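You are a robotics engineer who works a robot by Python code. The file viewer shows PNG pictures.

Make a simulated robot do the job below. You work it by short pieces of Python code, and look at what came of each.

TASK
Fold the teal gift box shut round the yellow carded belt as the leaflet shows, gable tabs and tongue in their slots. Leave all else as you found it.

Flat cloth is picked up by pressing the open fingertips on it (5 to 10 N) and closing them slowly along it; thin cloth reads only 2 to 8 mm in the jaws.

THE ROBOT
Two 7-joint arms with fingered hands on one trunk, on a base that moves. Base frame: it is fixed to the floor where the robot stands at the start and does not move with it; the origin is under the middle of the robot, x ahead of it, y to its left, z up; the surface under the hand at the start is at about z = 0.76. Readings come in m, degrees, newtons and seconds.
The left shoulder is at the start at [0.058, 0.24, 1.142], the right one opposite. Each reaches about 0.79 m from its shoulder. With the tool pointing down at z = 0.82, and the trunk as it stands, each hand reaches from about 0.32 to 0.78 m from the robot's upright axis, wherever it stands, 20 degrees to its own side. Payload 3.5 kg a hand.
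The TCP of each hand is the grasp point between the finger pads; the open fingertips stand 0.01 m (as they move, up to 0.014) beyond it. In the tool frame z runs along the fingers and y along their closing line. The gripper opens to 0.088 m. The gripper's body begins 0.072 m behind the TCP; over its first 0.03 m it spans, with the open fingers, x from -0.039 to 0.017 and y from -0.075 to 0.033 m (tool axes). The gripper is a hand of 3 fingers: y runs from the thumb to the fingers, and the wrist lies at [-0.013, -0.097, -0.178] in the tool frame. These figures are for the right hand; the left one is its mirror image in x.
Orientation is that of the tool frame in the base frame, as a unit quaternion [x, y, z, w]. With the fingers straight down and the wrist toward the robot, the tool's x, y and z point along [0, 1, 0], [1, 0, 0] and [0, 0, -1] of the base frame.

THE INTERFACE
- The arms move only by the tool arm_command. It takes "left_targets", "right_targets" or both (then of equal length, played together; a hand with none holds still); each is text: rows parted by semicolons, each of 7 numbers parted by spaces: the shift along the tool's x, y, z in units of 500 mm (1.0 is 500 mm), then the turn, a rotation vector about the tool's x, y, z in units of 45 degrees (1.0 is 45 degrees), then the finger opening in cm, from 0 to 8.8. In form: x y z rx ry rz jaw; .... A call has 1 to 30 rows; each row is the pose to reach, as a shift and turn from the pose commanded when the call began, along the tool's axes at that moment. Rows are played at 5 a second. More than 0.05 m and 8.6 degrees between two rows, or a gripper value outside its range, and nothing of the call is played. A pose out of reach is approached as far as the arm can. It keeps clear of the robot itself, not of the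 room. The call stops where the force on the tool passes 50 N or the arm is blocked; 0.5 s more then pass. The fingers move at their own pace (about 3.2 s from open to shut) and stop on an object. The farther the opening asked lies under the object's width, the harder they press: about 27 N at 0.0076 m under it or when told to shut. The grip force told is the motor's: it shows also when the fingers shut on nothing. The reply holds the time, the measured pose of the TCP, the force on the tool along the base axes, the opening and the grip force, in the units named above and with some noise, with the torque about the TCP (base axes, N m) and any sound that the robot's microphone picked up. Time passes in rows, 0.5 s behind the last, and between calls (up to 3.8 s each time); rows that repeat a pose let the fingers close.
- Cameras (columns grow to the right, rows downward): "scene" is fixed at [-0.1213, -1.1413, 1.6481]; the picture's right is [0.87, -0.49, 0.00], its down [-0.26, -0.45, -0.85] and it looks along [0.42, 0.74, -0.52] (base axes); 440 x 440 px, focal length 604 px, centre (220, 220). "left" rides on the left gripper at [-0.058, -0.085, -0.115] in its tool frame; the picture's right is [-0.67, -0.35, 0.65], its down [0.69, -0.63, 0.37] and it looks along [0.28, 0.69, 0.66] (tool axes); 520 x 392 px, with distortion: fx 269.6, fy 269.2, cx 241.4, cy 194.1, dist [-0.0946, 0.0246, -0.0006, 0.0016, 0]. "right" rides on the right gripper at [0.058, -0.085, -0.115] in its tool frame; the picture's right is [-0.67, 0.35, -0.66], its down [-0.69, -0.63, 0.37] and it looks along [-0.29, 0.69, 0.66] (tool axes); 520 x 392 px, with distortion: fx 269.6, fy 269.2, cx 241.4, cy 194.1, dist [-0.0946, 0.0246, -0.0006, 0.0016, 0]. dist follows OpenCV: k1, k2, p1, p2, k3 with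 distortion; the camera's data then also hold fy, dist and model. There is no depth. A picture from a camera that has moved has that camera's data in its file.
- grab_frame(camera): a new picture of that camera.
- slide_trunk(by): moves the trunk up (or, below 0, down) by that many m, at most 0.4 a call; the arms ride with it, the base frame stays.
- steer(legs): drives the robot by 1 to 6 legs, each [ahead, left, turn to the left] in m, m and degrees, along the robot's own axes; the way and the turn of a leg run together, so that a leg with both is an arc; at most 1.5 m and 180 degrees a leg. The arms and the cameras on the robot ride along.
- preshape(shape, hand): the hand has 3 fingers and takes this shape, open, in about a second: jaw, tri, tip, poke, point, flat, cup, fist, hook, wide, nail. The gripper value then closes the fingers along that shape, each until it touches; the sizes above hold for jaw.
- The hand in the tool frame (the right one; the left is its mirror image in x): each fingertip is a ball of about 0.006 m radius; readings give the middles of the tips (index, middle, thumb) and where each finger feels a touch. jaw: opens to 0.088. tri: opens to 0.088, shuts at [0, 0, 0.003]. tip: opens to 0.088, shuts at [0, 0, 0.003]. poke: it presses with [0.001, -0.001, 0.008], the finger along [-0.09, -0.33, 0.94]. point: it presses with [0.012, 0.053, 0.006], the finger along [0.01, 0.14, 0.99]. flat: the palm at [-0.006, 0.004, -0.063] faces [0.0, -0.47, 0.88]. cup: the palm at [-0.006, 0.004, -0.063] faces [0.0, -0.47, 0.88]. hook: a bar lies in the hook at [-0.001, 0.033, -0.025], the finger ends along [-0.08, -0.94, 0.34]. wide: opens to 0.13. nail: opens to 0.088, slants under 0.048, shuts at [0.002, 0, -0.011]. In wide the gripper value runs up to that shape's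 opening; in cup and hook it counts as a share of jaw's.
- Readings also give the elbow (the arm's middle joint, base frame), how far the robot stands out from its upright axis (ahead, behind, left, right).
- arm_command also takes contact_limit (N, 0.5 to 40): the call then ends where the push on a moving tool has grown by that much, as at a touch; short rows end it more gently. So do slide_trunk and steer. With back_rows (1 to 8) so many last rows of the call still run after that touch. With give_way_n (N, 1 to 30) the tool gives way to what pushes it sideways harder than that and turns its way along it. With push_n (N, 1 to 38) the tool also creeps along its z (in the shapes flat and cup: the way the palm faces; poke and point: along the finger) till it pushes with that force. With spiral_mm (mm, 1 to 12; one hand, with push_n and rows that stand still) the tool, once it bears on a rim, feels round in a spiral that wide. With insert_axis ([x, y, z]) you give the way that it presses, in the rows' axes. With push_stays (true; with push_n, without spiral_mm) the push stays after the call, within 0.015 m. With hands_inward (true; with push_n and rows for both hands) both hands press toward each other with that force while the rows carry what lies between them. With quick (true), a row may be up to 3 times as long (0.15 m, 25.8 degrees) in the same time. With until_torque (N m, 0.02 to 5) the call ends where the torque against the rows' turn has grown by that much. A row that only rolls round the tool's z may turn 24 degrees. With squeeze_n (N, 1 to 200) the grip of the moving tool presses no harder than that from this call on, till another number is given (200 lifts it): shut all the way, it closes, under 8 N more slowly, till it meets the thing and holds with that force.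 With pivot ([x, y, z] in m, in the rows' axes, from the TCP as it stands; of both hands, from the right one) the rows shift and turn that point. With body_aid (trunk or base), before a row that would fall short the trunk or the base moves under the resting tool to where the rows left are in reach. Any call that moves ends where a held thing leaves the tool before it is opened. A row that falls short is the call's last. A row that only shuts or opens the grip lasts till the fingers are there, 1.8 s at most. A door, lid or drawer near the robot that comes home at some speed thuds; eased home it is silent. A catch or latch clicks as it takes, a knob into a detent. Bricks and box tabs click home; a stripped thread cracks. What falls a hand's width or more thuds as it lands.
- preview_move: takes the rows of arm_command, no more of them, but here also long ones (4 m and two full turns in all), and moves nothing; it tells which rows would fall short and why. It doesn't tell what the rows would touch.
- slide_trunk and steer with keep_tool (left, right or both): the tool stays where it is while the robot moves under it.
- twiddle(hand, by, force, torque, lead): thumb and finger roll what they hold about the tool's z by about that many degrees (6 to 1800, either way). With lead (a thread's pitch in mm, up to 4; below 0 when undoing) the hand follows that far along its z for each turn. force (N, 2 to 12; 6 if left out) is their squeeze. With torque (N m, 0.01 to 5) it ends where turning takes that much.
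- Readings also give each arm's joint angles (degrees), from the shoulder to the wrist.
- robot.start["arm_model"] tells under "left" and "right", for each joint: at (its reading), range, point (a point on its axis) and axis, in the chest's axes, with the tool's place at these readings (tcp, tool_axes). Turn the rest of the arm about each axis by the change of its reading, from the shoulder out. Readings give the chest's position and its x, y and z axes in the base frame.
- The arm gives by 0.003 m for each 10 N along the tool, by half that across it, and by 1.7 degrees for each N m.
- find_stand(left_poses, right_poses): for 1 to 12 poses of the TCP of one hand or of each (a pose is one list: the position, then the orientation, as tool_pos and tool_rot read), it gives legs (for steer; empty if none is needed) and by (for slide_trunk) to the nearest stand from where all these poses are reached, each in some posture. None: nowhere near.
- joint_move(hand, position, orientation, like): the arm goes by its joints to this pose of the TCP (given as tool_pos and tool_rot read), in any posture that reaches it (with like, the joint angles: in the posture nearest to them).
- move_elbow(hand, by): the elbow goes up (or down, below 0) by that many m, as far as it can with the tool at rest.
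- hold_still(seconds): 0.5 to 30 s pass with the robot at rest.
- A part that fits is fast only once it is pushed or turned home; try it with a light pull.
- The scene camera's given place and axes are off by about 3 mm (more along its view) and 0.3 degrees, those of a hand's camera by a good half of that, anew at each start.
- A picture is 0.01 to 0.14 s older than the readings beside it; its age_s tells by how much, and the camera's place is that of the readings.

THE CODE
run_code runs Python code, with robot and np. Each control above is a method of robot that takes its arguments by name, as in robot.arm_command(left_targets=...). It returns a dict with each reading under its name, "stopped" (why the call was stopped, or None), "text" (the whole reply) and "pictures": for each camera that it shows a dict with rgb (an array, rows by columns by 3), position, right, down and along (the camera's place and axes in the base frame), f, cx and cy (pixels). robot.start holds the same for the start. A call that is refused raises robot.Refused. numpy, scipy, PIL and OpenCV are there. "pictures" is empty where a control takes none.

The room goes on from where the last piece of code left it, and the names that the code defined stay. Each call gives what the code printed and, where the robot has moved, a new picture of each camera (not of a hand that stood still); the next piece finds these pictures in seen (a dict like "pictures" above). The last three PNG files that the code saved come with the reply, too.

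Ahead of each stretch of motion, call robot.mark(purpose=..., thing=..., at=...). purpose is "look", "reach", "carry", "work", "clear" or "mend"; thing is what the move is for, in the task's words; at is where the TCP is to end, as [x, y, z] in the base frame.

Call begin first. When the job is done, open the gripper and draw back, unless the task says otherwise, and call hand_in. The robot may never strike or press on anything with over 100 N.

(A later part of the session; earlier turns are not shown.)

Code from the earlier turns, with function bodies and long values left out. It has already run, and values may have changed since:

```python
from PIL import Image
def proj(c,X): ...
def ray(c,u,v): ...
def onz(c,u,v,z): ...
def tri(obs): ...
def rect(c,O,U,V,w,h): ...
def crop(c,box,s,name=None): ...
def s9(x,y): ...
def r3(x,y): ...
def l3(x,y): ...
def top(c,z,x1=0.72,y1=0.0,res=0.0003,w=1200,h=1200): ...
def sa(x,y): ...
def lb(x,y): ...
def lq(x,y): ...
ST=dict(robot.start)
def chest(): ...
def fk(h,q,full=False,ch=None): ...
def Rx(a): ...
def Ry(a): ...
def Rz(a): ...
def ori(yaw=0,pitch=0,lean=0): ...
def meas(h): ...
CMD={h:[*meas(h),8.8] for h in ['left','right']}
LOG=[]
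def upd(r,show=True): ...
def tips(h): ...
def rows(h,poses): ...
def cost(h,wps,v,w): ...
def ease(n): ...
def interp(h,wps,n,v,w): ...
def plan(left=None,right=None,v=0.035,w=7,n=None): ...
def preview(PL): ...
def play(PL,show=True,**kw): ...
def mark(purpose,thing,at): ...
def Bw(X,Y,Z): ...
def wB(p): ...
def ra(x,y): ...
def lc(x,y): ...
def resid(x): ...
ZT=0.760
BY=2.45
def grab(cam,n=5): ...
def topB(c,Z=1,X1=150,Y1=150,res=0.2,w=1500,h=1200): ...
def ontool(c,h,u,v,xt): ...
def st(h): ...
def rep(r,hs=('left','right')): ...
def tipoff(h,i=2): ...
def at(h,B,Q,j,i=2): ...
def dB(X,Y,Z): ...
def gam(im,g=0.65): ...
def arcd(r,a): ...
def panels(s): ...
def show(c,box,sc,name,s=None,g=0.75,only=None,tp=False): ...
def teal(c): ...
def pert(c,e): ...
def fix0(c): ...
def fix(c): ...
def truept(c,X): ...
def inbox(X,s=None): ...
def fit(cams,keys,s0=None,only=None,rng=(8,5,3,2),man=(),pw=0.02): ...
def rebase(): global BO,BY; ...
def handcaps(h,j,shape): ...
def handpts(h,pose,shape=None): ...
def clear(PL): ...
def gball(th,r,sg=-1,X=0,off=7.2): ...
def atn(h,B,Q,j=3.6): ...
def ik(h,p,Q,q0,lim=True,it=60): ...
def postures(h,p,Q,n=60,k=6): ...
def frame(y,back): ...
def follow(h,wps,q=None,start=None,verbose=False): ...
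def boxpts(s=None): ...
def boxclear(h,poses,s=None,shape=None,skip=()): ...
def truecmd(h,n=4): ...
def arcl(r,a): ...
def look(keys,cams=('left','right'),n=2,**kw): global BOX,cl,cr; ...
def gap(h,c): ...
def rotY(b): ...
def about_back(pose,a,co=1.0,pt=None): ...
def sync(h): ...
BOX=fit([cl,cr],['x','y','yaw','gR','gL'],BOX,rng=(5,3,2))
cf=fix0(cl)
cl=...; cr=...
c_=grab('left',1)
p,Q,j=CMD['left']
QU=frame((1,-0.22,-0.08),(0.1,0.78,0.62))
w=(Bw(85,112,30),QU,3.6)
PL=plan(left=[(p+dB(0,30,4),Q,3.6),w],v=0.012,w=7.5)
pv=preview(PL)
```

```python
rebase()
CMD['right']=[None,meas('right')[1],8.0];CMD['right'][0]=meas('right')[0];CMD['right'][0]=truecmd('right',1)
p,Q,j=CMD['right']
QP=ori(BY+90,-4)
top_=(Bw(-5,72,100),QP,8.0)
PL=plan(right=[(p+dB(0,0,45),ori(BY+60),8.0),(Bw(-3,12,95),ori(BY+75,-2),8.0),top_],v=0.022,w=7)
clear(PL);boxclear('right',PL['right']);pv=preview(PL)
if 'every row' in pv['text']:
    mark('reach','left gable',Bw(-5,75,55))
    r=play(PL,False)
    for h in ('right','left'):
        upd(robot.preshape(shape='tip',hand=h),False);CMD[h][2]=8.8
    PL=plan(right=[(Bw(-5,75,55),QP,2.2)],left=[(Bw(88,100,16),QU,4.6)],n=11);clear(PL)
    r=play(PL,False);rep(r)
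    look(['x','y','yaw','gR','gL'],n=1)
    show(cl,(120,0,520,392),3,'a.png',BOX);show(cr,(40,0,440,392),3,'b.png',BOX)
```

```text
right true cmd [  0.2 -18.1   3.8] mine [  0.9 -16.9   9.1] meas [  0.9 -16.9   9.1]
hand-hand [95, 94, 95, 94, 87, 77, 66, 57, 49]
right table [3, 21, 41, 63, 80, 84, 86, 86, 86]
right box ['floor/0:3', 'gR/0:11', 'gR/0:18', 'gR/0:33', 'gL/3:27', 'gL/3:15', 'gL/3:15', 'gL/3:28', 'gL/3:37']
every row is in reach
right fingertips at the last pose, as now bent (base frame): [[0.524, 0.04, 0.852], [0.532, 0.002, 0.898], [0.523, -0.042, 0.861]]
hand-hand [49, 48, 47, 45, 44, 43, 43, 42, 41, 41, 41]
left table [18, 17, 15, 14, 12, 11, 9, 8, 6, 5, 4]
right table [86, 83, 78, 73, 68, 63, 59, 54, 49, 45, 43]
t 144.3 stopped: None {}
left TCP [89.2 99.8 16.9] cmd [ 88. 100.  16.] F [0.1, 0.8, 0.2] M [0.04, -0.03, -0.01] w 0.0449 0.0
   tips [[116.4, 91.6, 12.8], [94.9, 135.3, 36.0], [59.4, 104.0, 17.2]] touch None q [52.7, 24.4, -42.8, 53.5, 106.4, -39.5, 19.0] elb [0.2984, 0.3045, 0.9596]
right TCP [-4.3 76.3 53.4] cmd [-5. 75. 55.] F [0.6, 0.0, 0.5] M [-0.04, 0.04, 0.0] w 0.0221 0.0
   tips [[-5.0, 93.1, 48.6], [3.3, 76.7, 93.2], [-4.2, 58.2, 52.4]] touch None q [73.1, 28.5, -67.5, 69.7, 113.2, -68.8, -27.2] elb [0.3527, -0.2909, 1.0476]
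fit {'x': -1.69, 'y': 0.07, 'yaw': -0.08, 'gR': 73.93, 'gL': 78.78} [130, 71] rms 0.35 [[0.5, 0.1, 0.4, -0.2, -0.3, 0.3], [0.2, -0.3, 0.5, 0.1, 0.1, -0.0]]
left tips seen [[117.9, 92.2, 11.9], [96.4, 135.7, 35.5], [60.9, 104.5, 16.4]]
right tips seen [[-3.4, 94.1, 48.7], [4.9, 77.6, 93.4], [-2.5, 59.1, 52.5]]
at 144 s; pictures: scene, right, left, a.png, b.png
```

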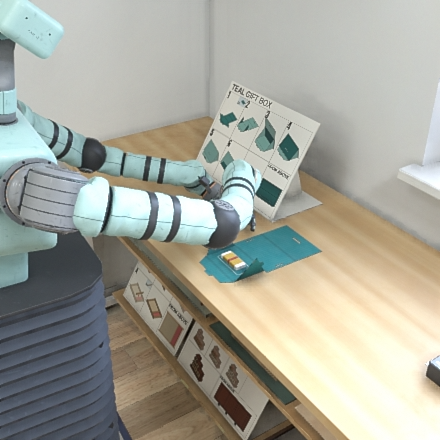

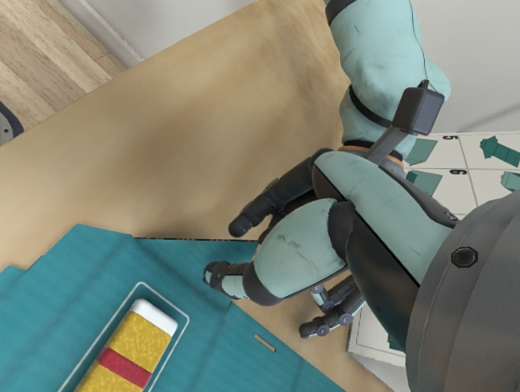

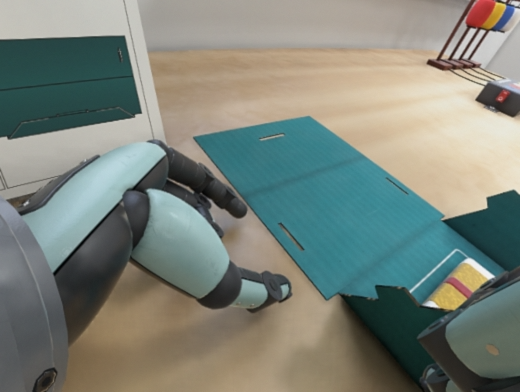

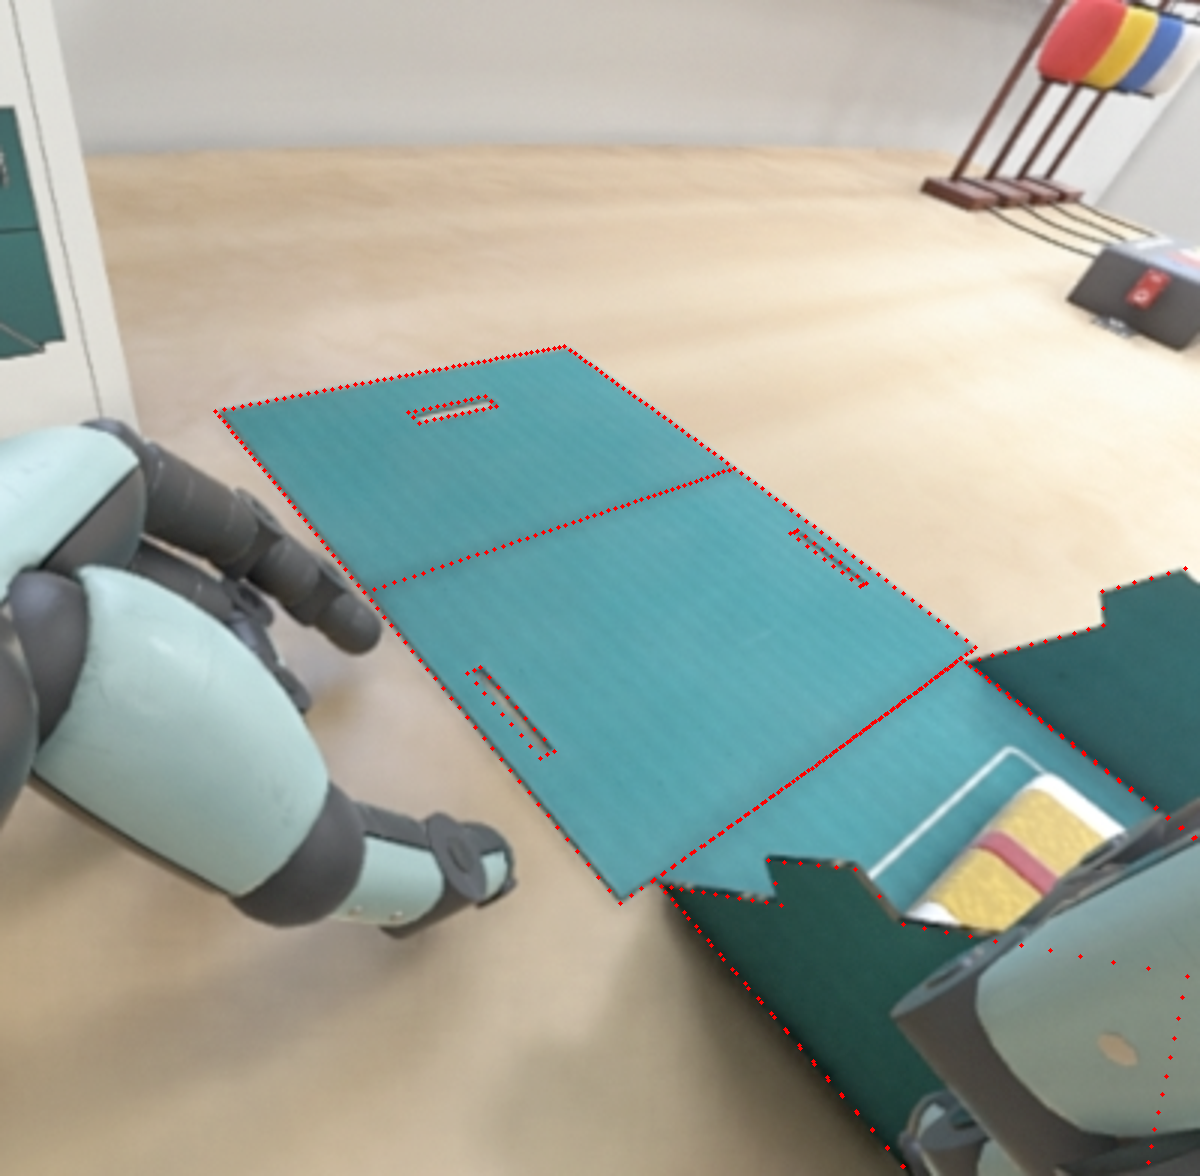

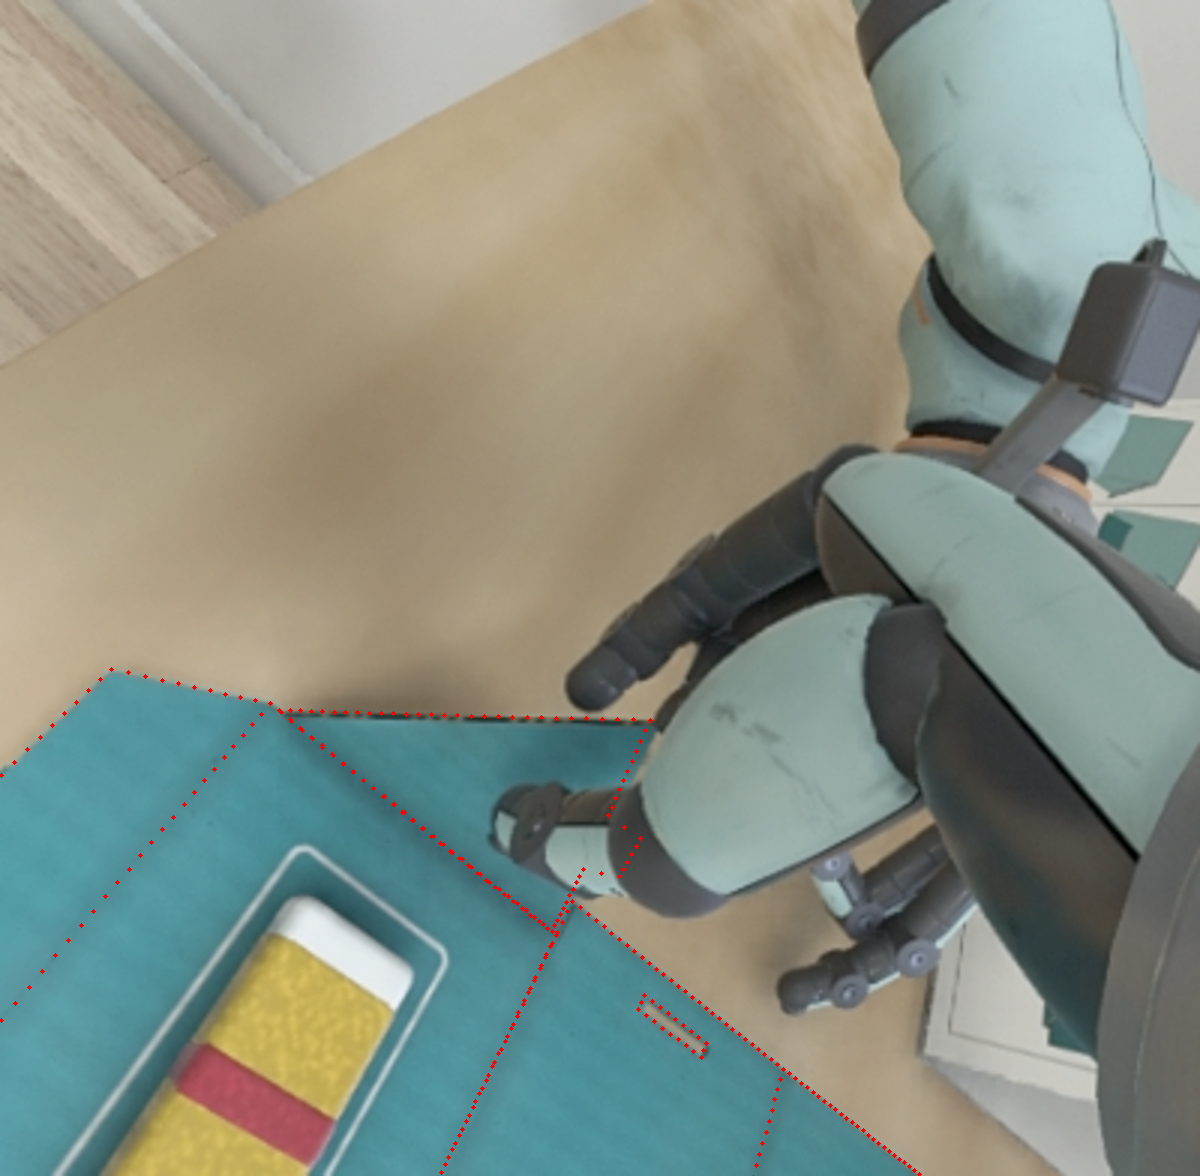

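```python
p,Q,j=CMD['right'];p=p+dB(0,-1,0)
mark('reach','left gable',p)
r=play({'right':[(p,Q,1.6),(p,Q,0),(p,Q,0)]},False,squeeze_n=6);rep(r,['right'])
def roll(pose,a):
    H=Bw(0,-75,0);M=Rz(BY)@Rx(a)@Rz(-BY);return (H+M@(pose[0]-H),M@pose[1],pose[2])
PINCH=(p,Q,0)
if ST['right_gripper_width']<0.004:
    PL={'right':[roll(PINCH,a) for a in [1,3,5.5,8,9.5,10]]};clear(PL)
    mark('work','teal gift box, tilted by its left gable',PL['right'][-1][0])
    r=play(PL,False);rep(r)
```

```text
t 146.2 stopped: None {'left_mean force': [-0.17, -0.3, 0.17], 'right_mean force': [0.04, 0.12, 0.06]}
right TCP [-3.9 74.3 53.5] cmd [-5. 74. 55.] F [0.0, -0.2, 0.1] M [0.01, -0.05, 0.02] w 0.0 5.8
   tips [[-6.1, 77.6, 50.6], [3.9, 74.9, 97.0], [-4.2, 68.2, 52.4]] touch [[0.0024, -0.0004, 0.0029], None, [0.0007, -0.0026, 0.0035]] q [73.1, 28.7, -67.4, 69.8, 113.3, -68.9, -27.3] elb [0.3512, -0.2924, 1.0482]
hand-hand [43, 46, 50, 55, 59, 60]
right table [47, 52, 59, 65, 69, 70]
t 147.7 stopped: None {}
left TCP [89.4 99.3 17. ] cmd [ 88. 100.  16.] F [-0.5, 0.0, -1.0] M [0.02, 0.02, -0.02] w 0.0449 0.0
   tips [[116.5, 91.1, 12.9], [95.1, 134.8, 36.1], [59.6, 103.5, 17.3]] touch None q [52.8, 24.4, -42.8, 53.4, 106.4, -39.5, 19.0] elb [0.2979, 0.3055, 0.9604]
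right TCP [-2.5 63.8 79.6] cmd [-5.  62.2 80. ] F [0.4, -0.7, 0.1] M [0.04, -0.01, 0.0] w 0.0 6.1
   tips [[-5.0, 68.1, 77.1], [4.6, 57.5, 128.4], [-2.3, 56.6, 76.6]] touch [[0.0012, -0.0008, 0.0037], None, [0.0003, -0.0021, 0.003]] q [68.5, 33.7, -60.5, 74.3, 118.7, -67.1, -34.3] elb [0.3391, -0.3251, 1.0403]
at 148 s; pictures: scene, right
```

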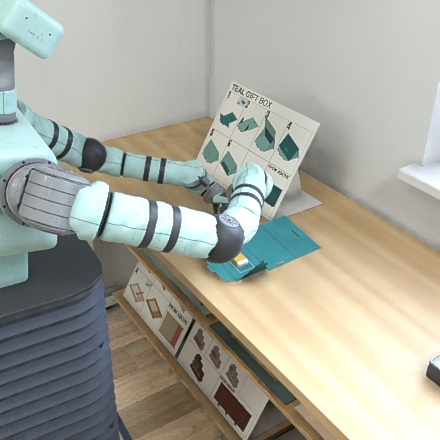

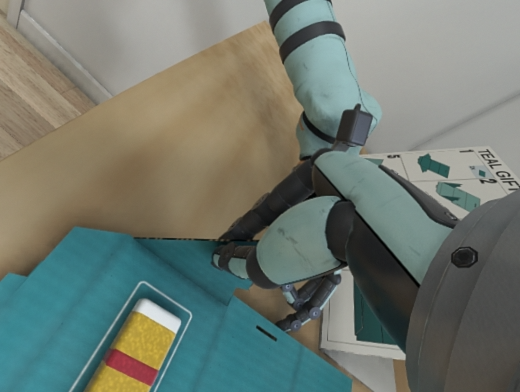

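```python
_panels=panels
def panels(s):
    Pn=_panels(s)
    if s.get('roll',0) or s.get('tilt',0):
        Mz=Rz(BY+s['yaw']);H=Bw(s['x'],s['y'],0)+Mz@[-0.0453,-0.075,0];M=Mz@Rx(s.get('roll',0))@Ry(-s.get('tilt',0))@Mz.T
        Pn={k:(v-H)@M.T+H for k,v in Pn.items()}
    return Pn
BOX.update(roll=10,gR=69.5)
look(['x','y','yaw','gL','roll'],n=2)
print(wB(panels(BOX)['back']).round(1))
show(cl,(120,0,520,392),3,'a.png',BOX)
w=(Bw(88,75,12),QU,4.6);boxclear('left',[w]);clear({'left':[w]})
```

```text
fit {'x': 2.76, 'y': -0.39, 'yaw': 3.42, 'gL': 81.19, 'roll': 9.53} [110, 54] rms 0.35 [[0.1, 0.5, 0.4, -0.3, -0.1, 0.1], [-0.2, 0.2, 0.4, 0.0, -0.1, 0.0]]
left tips seen [[118.5, 84.9, 11.7], [99.8, 129.7, 35.2], [62.4, 100.8, 16.3]]
right tips seen [[-3.8, 68.9, 76.5], [5.3, 57.8, 127.8], [-1.8, 57.3, 76.0]]
[[ 43.6  75.2  25.6]
 [ 52.5 -72.9   0.7]
 [142.8 -67.5   0.7]
 [134.   80.6  25.6]]
left box ['back/4:-6']
hand-hand [36]
left table [0]
at 148 s; pictures: a.png
```

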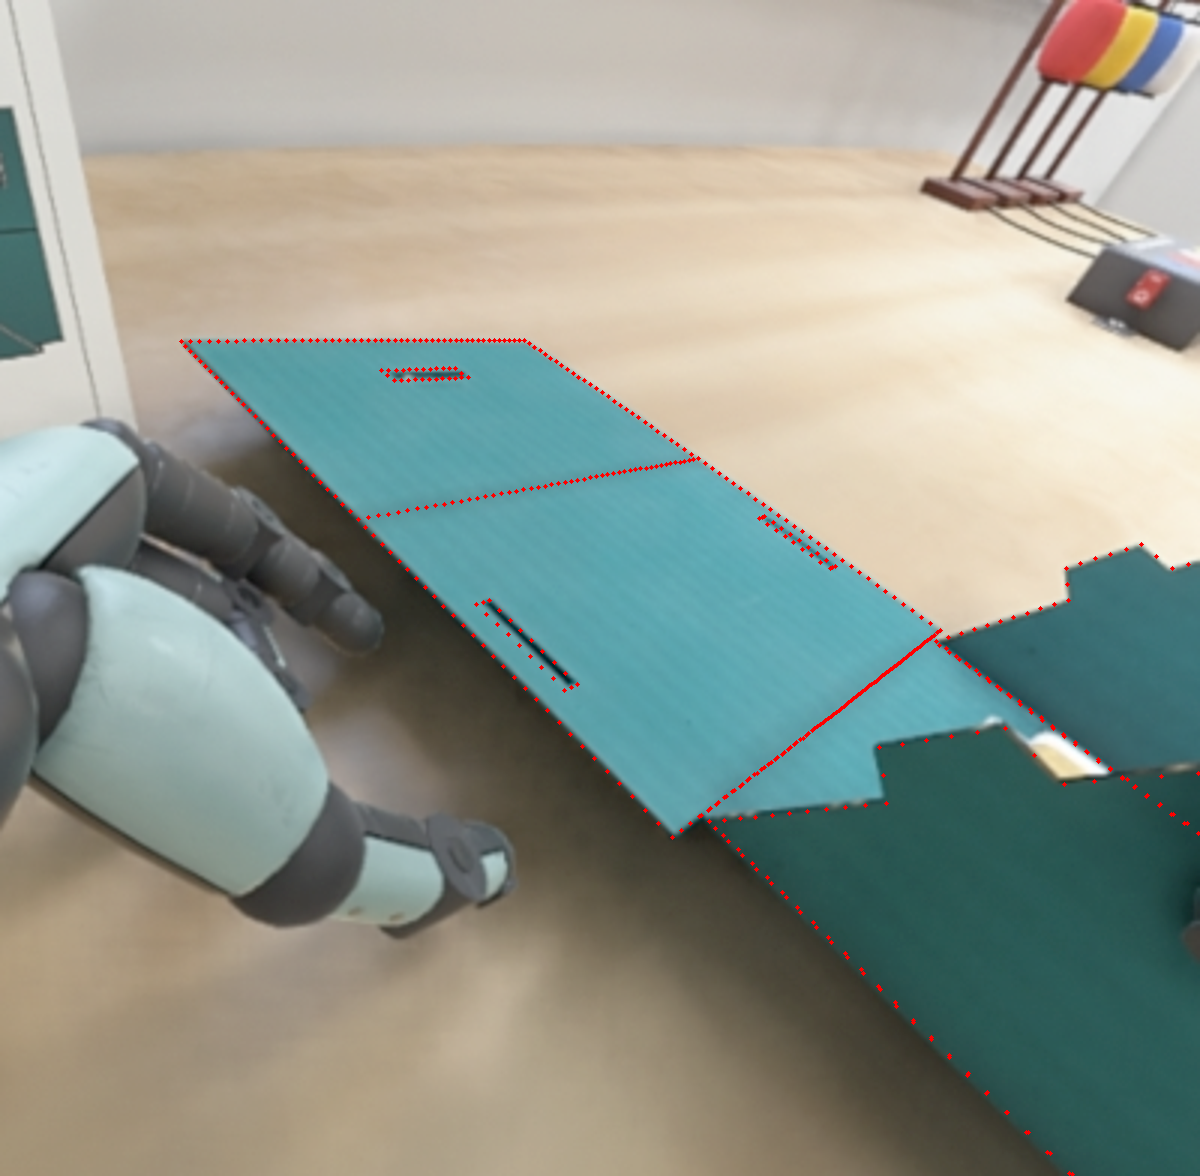

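```python
def ati(h,B,Q,j):
    return (Bw(*B)-Q@np.array([0,j*0.005+0.006,0.003]),Q,j)
w=ati('left',(109,71,9.5),QU,4.6)
mark('reach','back panel',w[0])
r=play(plan(left=[w],v=0.008),False);rep(r,['left'])
w2=ati('left',(108,69,34),rotY(6)@QU,4.6)
PL={'right':[roll((PINCH[0]+dB(0,0,-0.5),PINCH[1],0),a) for a in [9.3,7.5,5,2.8,1,0.2,0]]}
PL.update(plan(left=[w2],n=7));clear(PL)
mark('work','back panel',w2[0])
r=play(PL,False);rep(r)
BOX.update(roll=0,back=33,front=-5)
look(['x','y','yaw','gL','back','front'],n=2,rng=(14,10,6,3,2))
show(cl,(120,0,520,392),3,'a.png',BOX);show(cr,(0,100,440,392),3,'b.png',BOX)
```

```text
t 149.0 stopped: None {}
left TCP [80.  77.9 14.4] cmd [81.4 79.5 13.6] F [0.1, 0.8, 0.4] M [0.0, 0.02, 0.02] w 0.0449 0.0
   tips [[107.2, 69.7, 10.2], [85.7, 113.3, 33.6], [50.2, 82.1, 14.7]] touch None q [52.8, 23.2, -44.9, 54.9, 102.7, -36.7, 22.3] elb [0.2974, 0.2999, 0.9553]
hand-hand [37, 32, 26, 24, 23, 24, 25]
right table [68, 63, 57, 51, 46, 44, 44]
left table [4, 7, 12, 17, 21, 24, 26]
t 150.9 stopped: None {}
left TCP [79.4 75.8 35.9] cmd [80.1 77.5 35.2] F [-0.7, -0.1, 0.3] M [-0.03, -0.01, 0.0] w 0.0452 0.1
   tips [[106.9, 67.6, 34.5], [83.2, 111.2, 55.7], [49.7, 80.1, 33.2]] touch None q [51.8, 26.3, -46.3, 63.0, 95.6, -31.5, 25.9] elb [0.2941, 0.3164, 0.9626]
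right TCP [-4.8 75.3 53. ] cmd [-5.  74.  54.5] F [0.9, 0.9, 2.6] M [-0.02, -0.03, 0.0] w 0.0 5.5
   tips [[-7.3, 79.0, 49.8], [2.3, 77.3, 102.2], [-4.8, 68.5, 51.5]] touch [[0.0019, -0.0012, 0.0024], None, [0.0015, -0.0017, 0.0026]] q [73.4, 29.1, -68.5, 70.4, 113.1, -67.4, -27.5] elb [0.3537, -0.2934, 1.052]
fit {'x': -2.44, 'y': -3.05, 'yaw': -0.34, 'gL': 77.48, 'back': 39.98, 'front': -5.0} [4, 42] rms 0.42 [[0.1, -0.4, 0.1, 0.1, 0.0, -0.0], [-0.5, -0.0, 0.6, 0.1, -0.1, 0.0]]
left tips seen [[109.2, 70.8, 35.0], [85.2, 114.3, 56.1], [52.0, 83.0, 33.6]]
right tips seen [[-5.8, 82.3, 48.9], [3.9, 80.7, 101.3], [-3.3, 71.8, 50.6]]
at 151 s; pictures: scene, right, left, a.png, b.png
```

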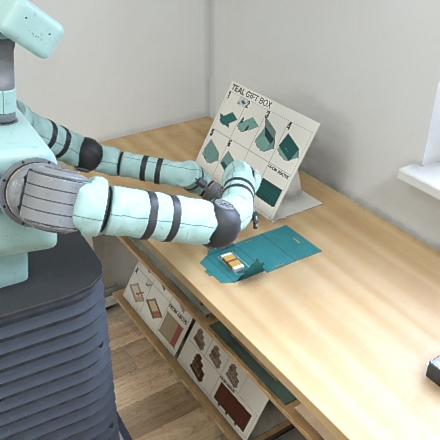

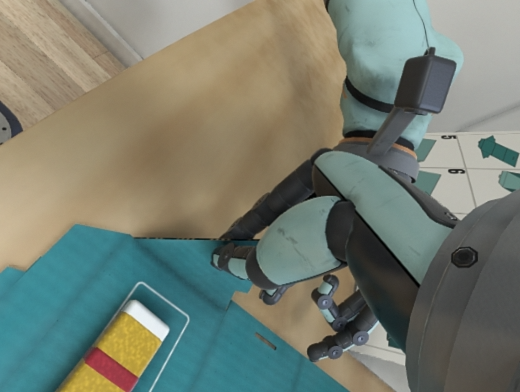

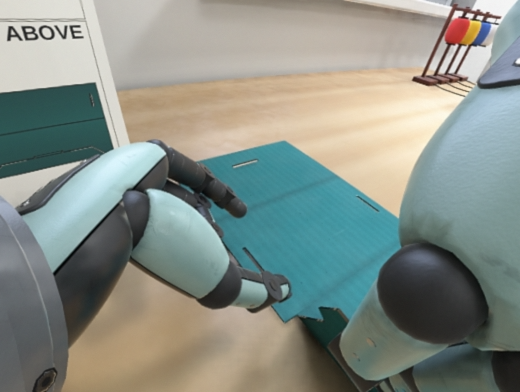

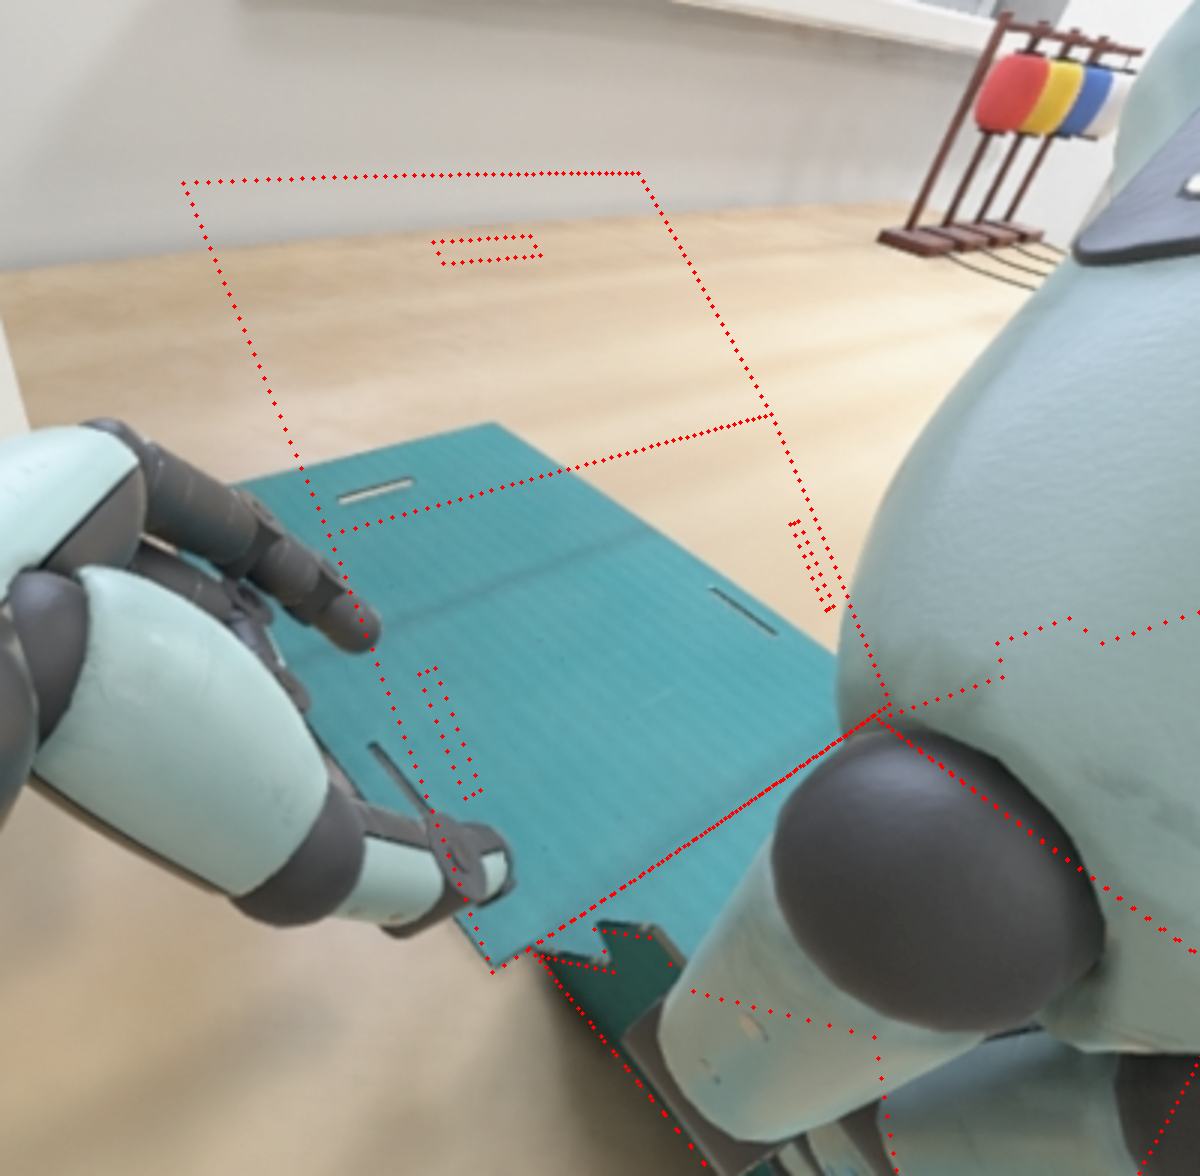

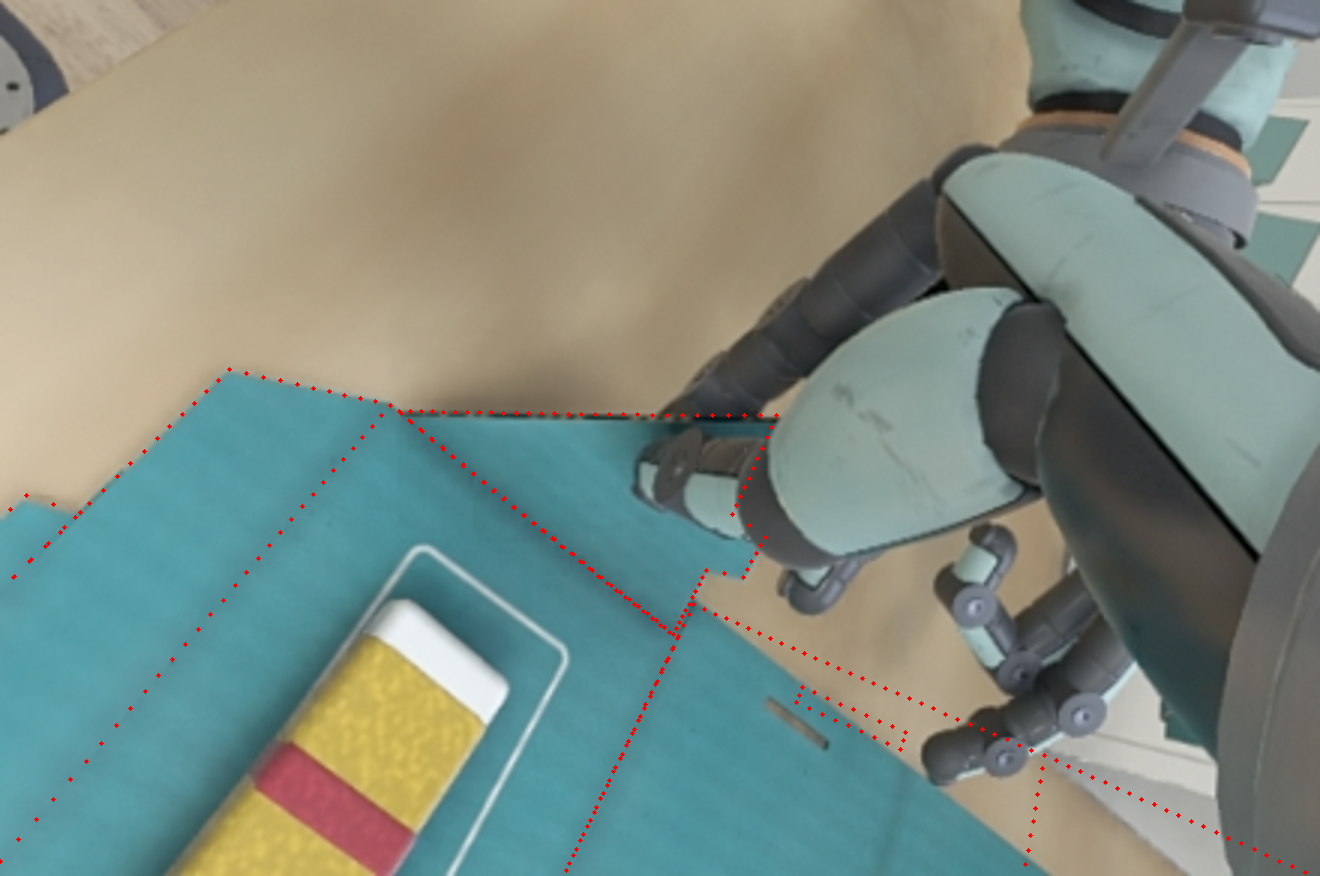

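```python
BOX.update(back=0,front=0)
cs=grab('scene',3)
BOX=fit([cl,cr,cs],['x','y','yaw','gL','back','front','roll','tilt'],dict(BOX,tilt=0.01,roll=0.01))
show(cs,(190,200,340,300),8,'c.png',BOX)
Image.fromarray(topB(cr,Z=16,X1=80,Y1=100,res=0.2,w=1000,h=800)).save('a.png')
print(LOG[-1]['text'])
```

```text
fit {'x': -2.27, 'y': -2.39, 'yaw': 0.22, 'gL': 78.39, 'back': 0.82, 'front': -2.26, 'roll': 0.28, 'tilt': 0.43} [74, 74, 201] rms 0.27 [[0.2, -0.1, 0.5, -0.1, -0.1, 0.2], [-0.4, -0.3, 0.5, 0.1, -0.1, 0.0], [-0.0, -0.1, 0.1, 0.0, -0.0, -0.1]]
clock: 150.9
left_tool_pos: [0.6093, 0.0077, 0.7959]
left_tool_rot: [0.695, 0.577, -0.32, 0.287]
left_wrist_force: [-0.7, -0.1, 0.3]
left_moment: [-0.03, -0.01, 0.0]
left_gripper_width: 0.0452
left_gripper_force: 0.1
left_shape: tip
left_fingertips: [[0.0004, 0.0285, 0.0031], [0.0069, -0.0033, -0.04], [0.0, -0.03, 0.0028]]
left_joint angles: [51.8, 26.3, -46.3, 63.0, 95.6, -31.5, 25.9]
left_elbow: [0.2941, 0.3164, 0.9626]
right_tool_pos: [0.5252, 0.0034, 0.813]
right_tool_rot: [-0.021, 0.999, -0.04, 0.0]
right_wrist_force: [0.9, 0.9, 2.6]
right_moment: [-0.02, -0.03, 0.0]
right_gripper_width: 0.0
right_gripper_force: 5.5
right_shape: tip
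right_fingertips: [[0.0025, 0.004, 0.0029], [-0.007, -0.0019, -0.0492], [0.0, -0.0066, 0.002]]
right_touch: [[0.0019, -0.0012, 0.0024], -, [0.0015, -0.0017, 0.0026]]
right_joint angles: [73.4, 29.1, -68.5, 70.4, 113.1, -67.4, -27.5]
right_elbow: [0.3537, -0.2934, 1.052]
left joints allow a turn about the tool's z of: [0.0, 0.0]
right joints allow a turn about the tool's z of: [140.0, -40.0]
trunk travel left (down, up): [-0.223, 0.231]
robot x, y, heading: [0.0017, 0.0011, -0.2]
stands out: [0.658, 0.23, 0.393, 0.36]
chest position: [0.0171, 0.0007, 1.146]
chest axes: [[0.9894, 0.0, -0.1454], [0.0, 1.0, -0.0003], [0.1454, 0.0003, 0.9894]]
at 151 s; pictures: c.png, a.png
```

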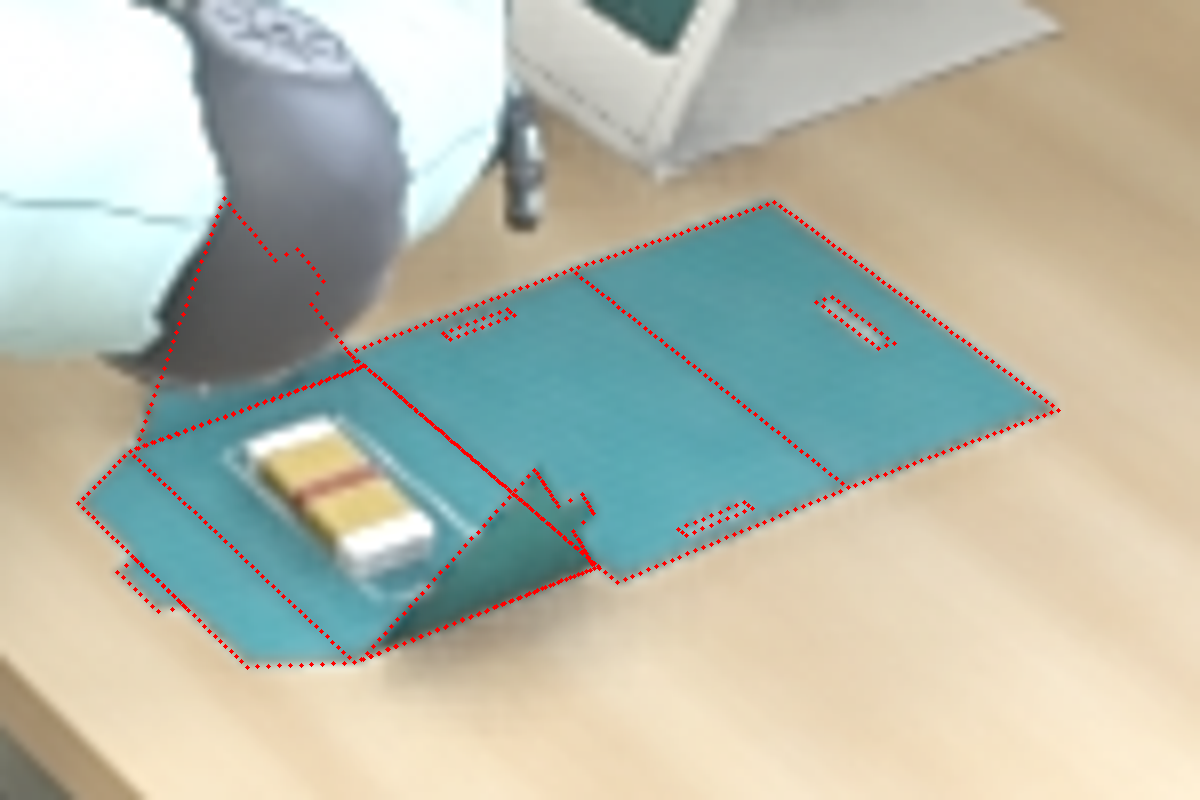

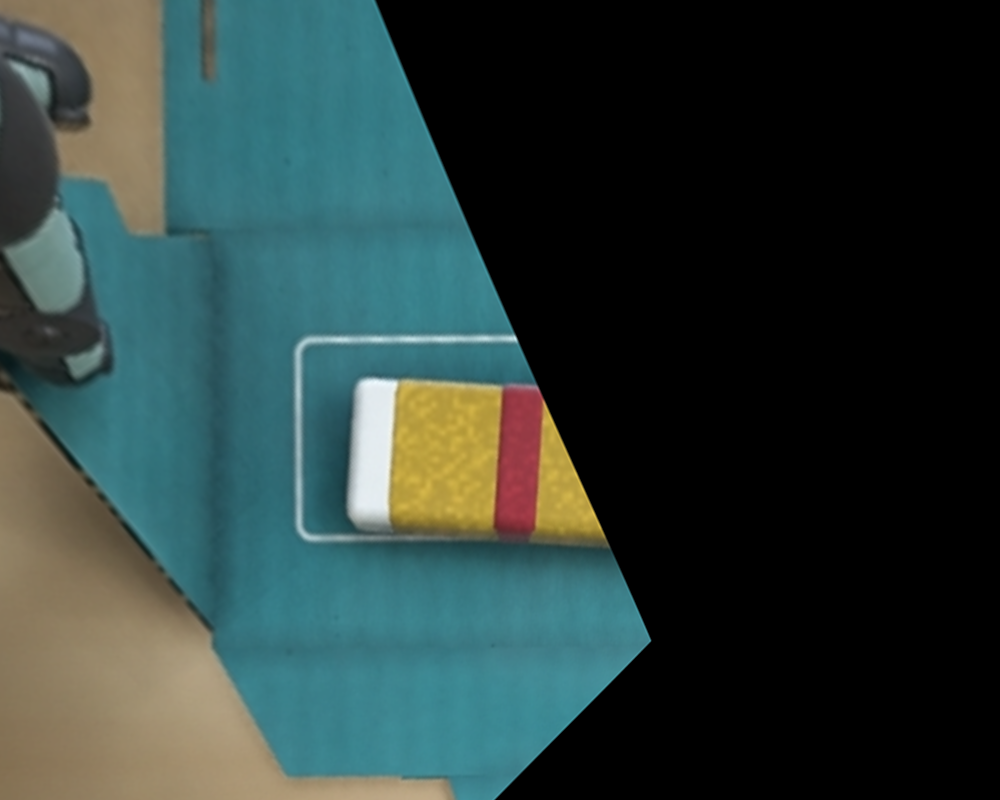

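```python
BOX.update(back=0,front=0,roll=0,tilt=0)
U0=frame((0.76,0.08,-0.65),(0.02,0.98,0.19))
print((Rz(-BY)@U0).round(2).T)
wA=ati('left',(108,94,12),U0,6.0);wB_=ati('left',(108,56,11),U0,6.0)
PL=plan(left=[ati('left',(109,88,32),CMD['left'][1],6.0),wA],v=0.012,w=7.5)
clear(PL);boxclear('left',PL['left']);pv=preview(PL);follow('left',[wA,wB_])
sT=dict(BOX,x=2.8,y=-0.4,yaw=3.4,roll=10.5,gL=81)
boxclear('left',[wA,wB_],sT);clear({'left':[wA,wB_]});clear({'left':[wA,wB_],'right':[roll(PINCH,11)]*2})
P_,R_=handpts('left',wB_);print([wB(P_[7*k]).round(0).tolist() for k in range(12)])
```

```text
[[-0.65  0.16 -0.74]
 [ 0.76  0.08 -0.65]
 [-0.04 -0.98 -0.17]]
hand-hand [29, 36, 36, 33, 31, 29, 28, 28, 29, 31, 33]
left table [25, 24, 23, 20, 17, 14, 12, 9, 7, 5, 5]
left box ['gL/0:16', 'gL/0:25', 'back/3:27', 'gL/0:25', 'gL/0:23', 'gL/0:22', 'back/3:21', 'back/3:20', 'back/3:19', 'back/3:17', 'back/3:17']
every row is in reach
left fingertips at the last pose, as now bent (base frame): [[0.632, 0.024, 0.777], [0.603, 0.064, 0.799], [0.588, 0.017, 0.815]]
left [54.0, 25.0, -53.0, 59.0, 101.0, -30.0, 78.0] err 0.0002 [0.3  0.31 0.96]
left box ['back/3:15', 'back/7:1']
hand-hand [33, 30]
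left table [5, 4]
hand-hand [52, 40]
left table [5, 4]
right table [72, 72]
[[53.0, 51.0, 58.0], [49.0, 68.0, 65.0], [52.0, 97.0, 68.0], [108.0, 56.0, 11.0], [115.0, 67.0, 13.0], [117.0, 86.0, 16.0], [76.0, 95.0, 39.0], [82.0, 85.0, 31.0], [96.0, 86.0, 17.0], [100.0, 123.0, 28.0], [44.0, 179.0, 76.0], [55.0, 159.0, 160.0]]
at 151 s; pictures: scene
```

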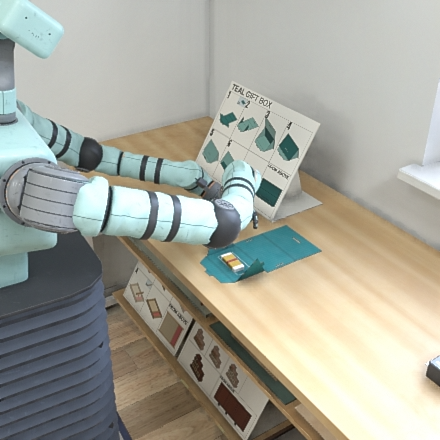

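```python
n=len(PL['left'])
PL['right']=[roll(PINCH,a) for a in ([0]*(n-7)+[0.7,2.5,5,7.5,9.3,10.2,10.5])]
mark('mend','back panel',wA[0])
r=play(PL,False);rep(r)
BOX.update(roll=10,yaw=3,x=2)
look(['x','y','yaw','gL','roll'],n=2,cams=('left','right','scene'),rng=(12,8,5,3,2))
E_=wB(panels(BOX)['back']);print(E_.round(1))
ye=np.interp(108,E_[[0,3],0],E_[[0,3],1])
w=ati('left',(108,ye-19,11),U0,6.0)
if E_[0,2]>23:
    mark('reach','back panel',w[0])
    r=play(plan(left=[w],v=0.009),False);rep(r,['left'])
    look(['x','y','yaw','gL','roll'],n=2,cams=('left','right','scene'))
show(cl,(120,0,520,392),3,'a.png',BOX)
```

```text
t 153.6 stopped: None {}
left TCP [81.1 93.4 35.8] cmd [80.9 94.1 35.8] F [0.3, 0.5, 0.1] M [-0.01, -0.02, 0.01] w 0.0602 0.1
   tips [[108.2, 93.6, 12.4], [75.8, 133.6, 39.6], [52.5, 87.2, 58.9]] touch None q [51.2, 30.3, -51.3, 63.8, 104.1, -31.2, 75.8] elb [0.2903, 0.3332, 0.9633]
right TCP [-4.6 60.5 81.4] cmd [-5.  61.5 81.2] F [-0.4, -0.2, -0.6] M [0.0, 0.03, 0.01] w 0.0 6.1
   tips [[-5.5, 65.2, 78.5], [2.7, 53.7, 130.1], [-4.8, 55.9, 79.8]] touch [[0.0009, 0.0001, 0.003], None, [0.001, -0.0006, 0.0029]] q [68.5, 34.3, -61.2, 74.7, 119.7, -66.2, -34.9] elb [0.339, -0.3257, 1.044]
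fit {'x': -1.17, 'y': -4.68, 'yaw': 1.25, 'gL': 77.31, 'roll': 10.49} [112, 56, 161] rms 0.39 [[0.4, -0.2, -0.5, 0.1, 0.0, 0.3], [-0.7, 0.2, 0.2, 0.0, -0.2, -0.1], [0.0, -0.1, 0.2, 0.0, 0.0, 0.2]]
left tips seen [[111.8, 96.0, 13.0], [80.3, 136.8, 40.2], [55.8, 90.9, 59.4]]
right tips seen [[-3.5, 69.6, 77.4], [4.6, 58.2, 129.1], [-2.9, 60.3, 78.8]]
[[ 42.5  68.8  28.1]
 [ 45.8 -79.    0.7]
 [136.2 -77.    0.7]
 [133.   70.8  28.1]]
t 155.4 stopped: None {}
left TCP [80.2 48.3 33.1] cmd [80.9 51.4 34.8] F [1.0, 0.4, 0.2] M [-0.01, 0.01, 0.02] w 0.0602 0.0
   tips [[107.3, 48.5, 9.7], [74.9, 88.5, 36.9], [51.5, 42.1, 56.2]] touch None q [54.1, 25.2, -54.1, 60.3, 99.3, -28.2, 80.0] elb [0.3004, 0.3055, 0.9631]
fit {'x': -1.1, 'y': -4.65, 'yaw': 1.14, 'gL': 76.73, 'roll': 10.54} [111, 47, 155] rms 0.4 [[-0.0, 0.2, 0.3, -0.1, -0.3, 0.1], [-0.0, -0.0, -0.0, 0.1, -0.0, -0.1], [0.1, -0.2, 0.2, 0.0, 0.0, 0.2]]
left tips seen [[108.9, 51.4, 8.9], [77.4, 92.0, 36.3], [53.1, 45.9, 55.4]]
right tips seen [[-3.2, 70.0, 78.4], [4.8, 58.4, 130.1], [-2.6, 60.7, 79.8]]
at 155 s; pictures: scene, right, left, a.png
```

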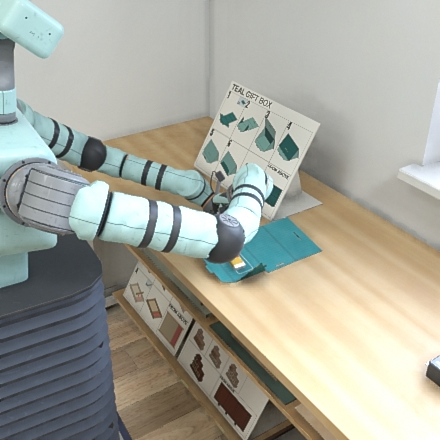

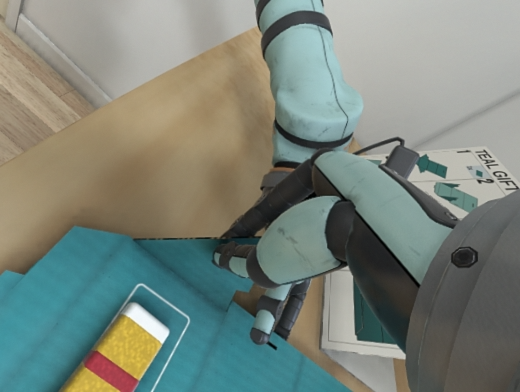

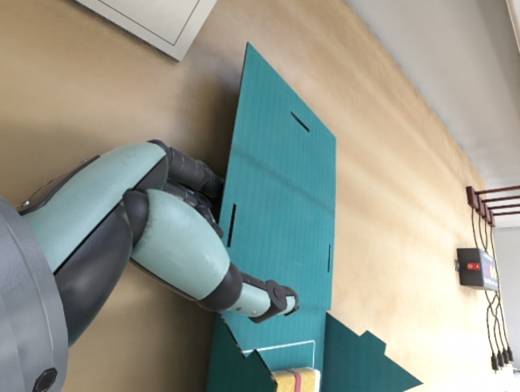

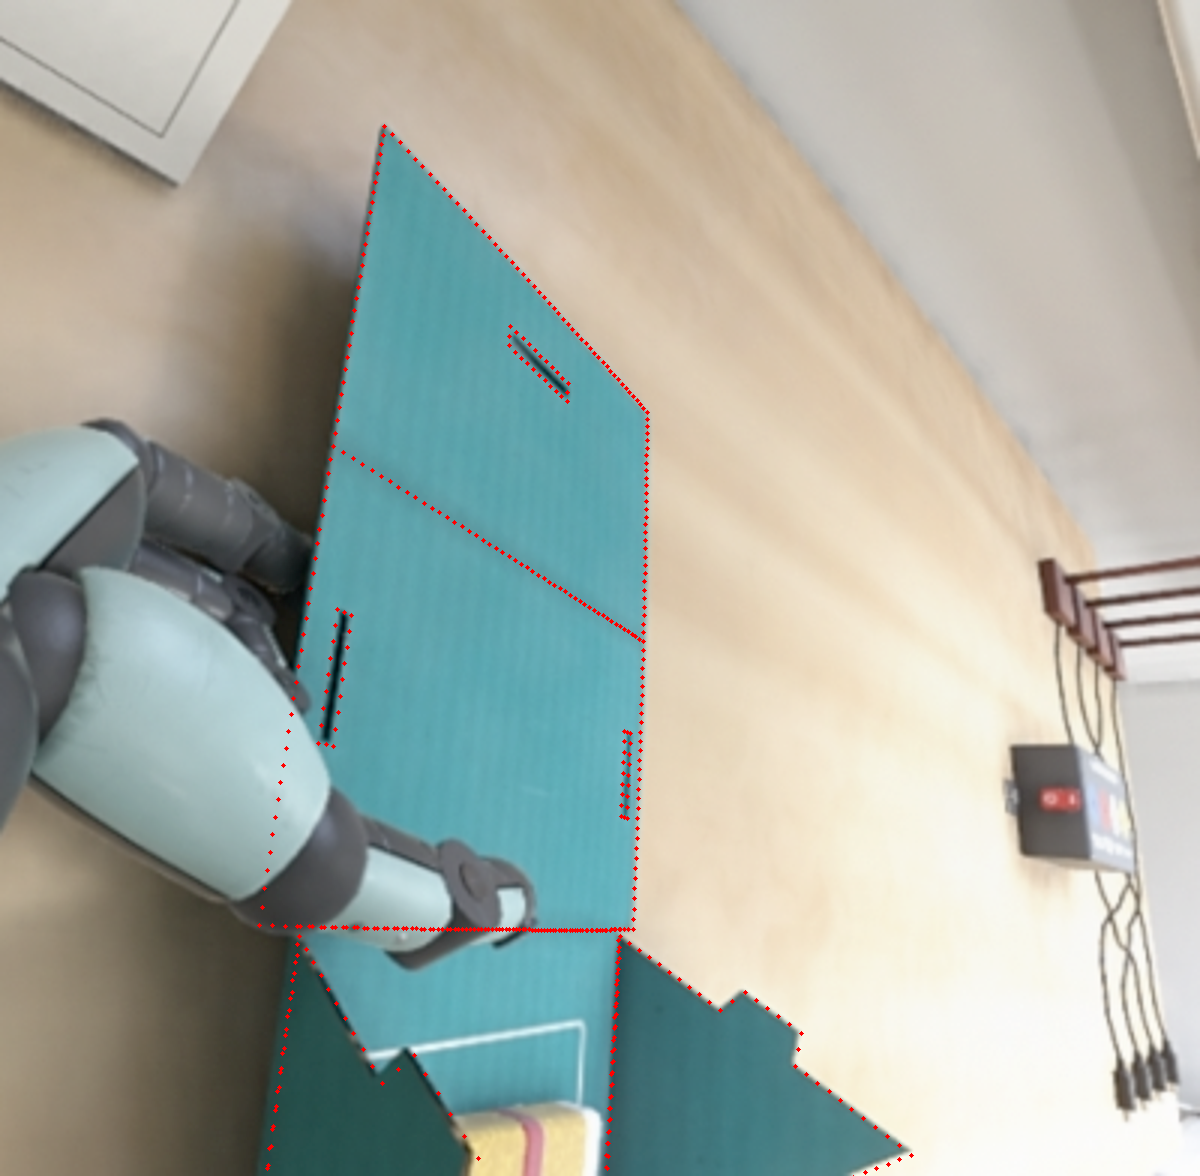

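```python
PL={'right':[roll((PINCH[0]+dB(0,-2.5,0.8)*(1-a/10.5),PINCH[1],0),a) for a in [9.8,8.3,6.3,4.3,2.5,1.1,0.3,0]]};clear(PL)
mark('work','teal gift box, set level',PL['right'][-1][0])
r=play(PL,False);rep(r)
BOX.update(roll=0.01,tilt=0.01,back=17,front=-3)
look(['x','y','yaw','gL','back','front','roll','tilt'],n=2,cams=('left','right','scene'),rng=(14,10,6,3,2))
show(cl,(120,0,520,392),3,'a.png',BOX);show(grab('scene',2),(190,190,340,300),8,'c.png',BOX)
```

```text
hand-hand [40, 39, 38, 35, 33, 32, 31, 31]
right table [69, 66, 61, 56, 51, 48, 46, 45]
t 157.2 stopped: None {}
left TCP [79.9 48.6 32.8] cmd [80.9 51.4 34.8] F [0.3, 0.2, -0.2] M [-0.03, 0.06, -0.04] w 0.0603 0.0
   tips [[106.9, 48.7, 9.3], [74.6, 88.8, 36.6], [51.3, 42.3, 56.0]] touch [[-0.0056, 0.0341, -0.0182], None, None] q [54.1, 25.1, -54.1, 60.3, 99.3, -28.3, 80.0] elb [0.3004, 0.3055, 0.9631]
right TCP [-3.5 73.3 55.9] cmd [-5.  71.5 55.8] F [0.9, 0.3, 2.5] M [-0.01, 0.01, -0.01] w 0.0 5.7
   tips [[-4.4, 77.3, 52.2], [4.0, 75.1, 105.0], [-3.6, 68.4, 55.2]] touch [[0.001, 0.0016, 0.003], None, [0.0004, -0.0012, 0.0031]] q [73.1, 29.0, -67.6, 69.8, 113.7, -68.4, -27.9] elb [0.3543, -0.2932, 1.0514]
fit {'x': 3.48, 'y': -5.45, 'yaw': 0.37, 'gL': 73.73, 'back': 9.49, 'front': -2.08, 'roll': 0.36, 'tilt': 3.29} [110, 53, 196] rms 0.41 [[0.1, 0.2, 0.7, 0.0, -0.4, 0.3], [-0.2, -0.1, 0.5, 0.2, -0.1, -0.2], [-0.1, -0.1, 0.1, 0.0, -0.1, -0.0]]
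left tips seen [[103.7, 53.9, 8.1], [71.7, 94.1, 35.6], [47.9, 47.8, 54.7]]
right tips seen [[-7.8, 83.5, 51.8], [0.6, 81.3, 104.6], [-7.0, 74.6, 54.7]]
at 157 s; pictures: scene, right, a.png, c.png
```

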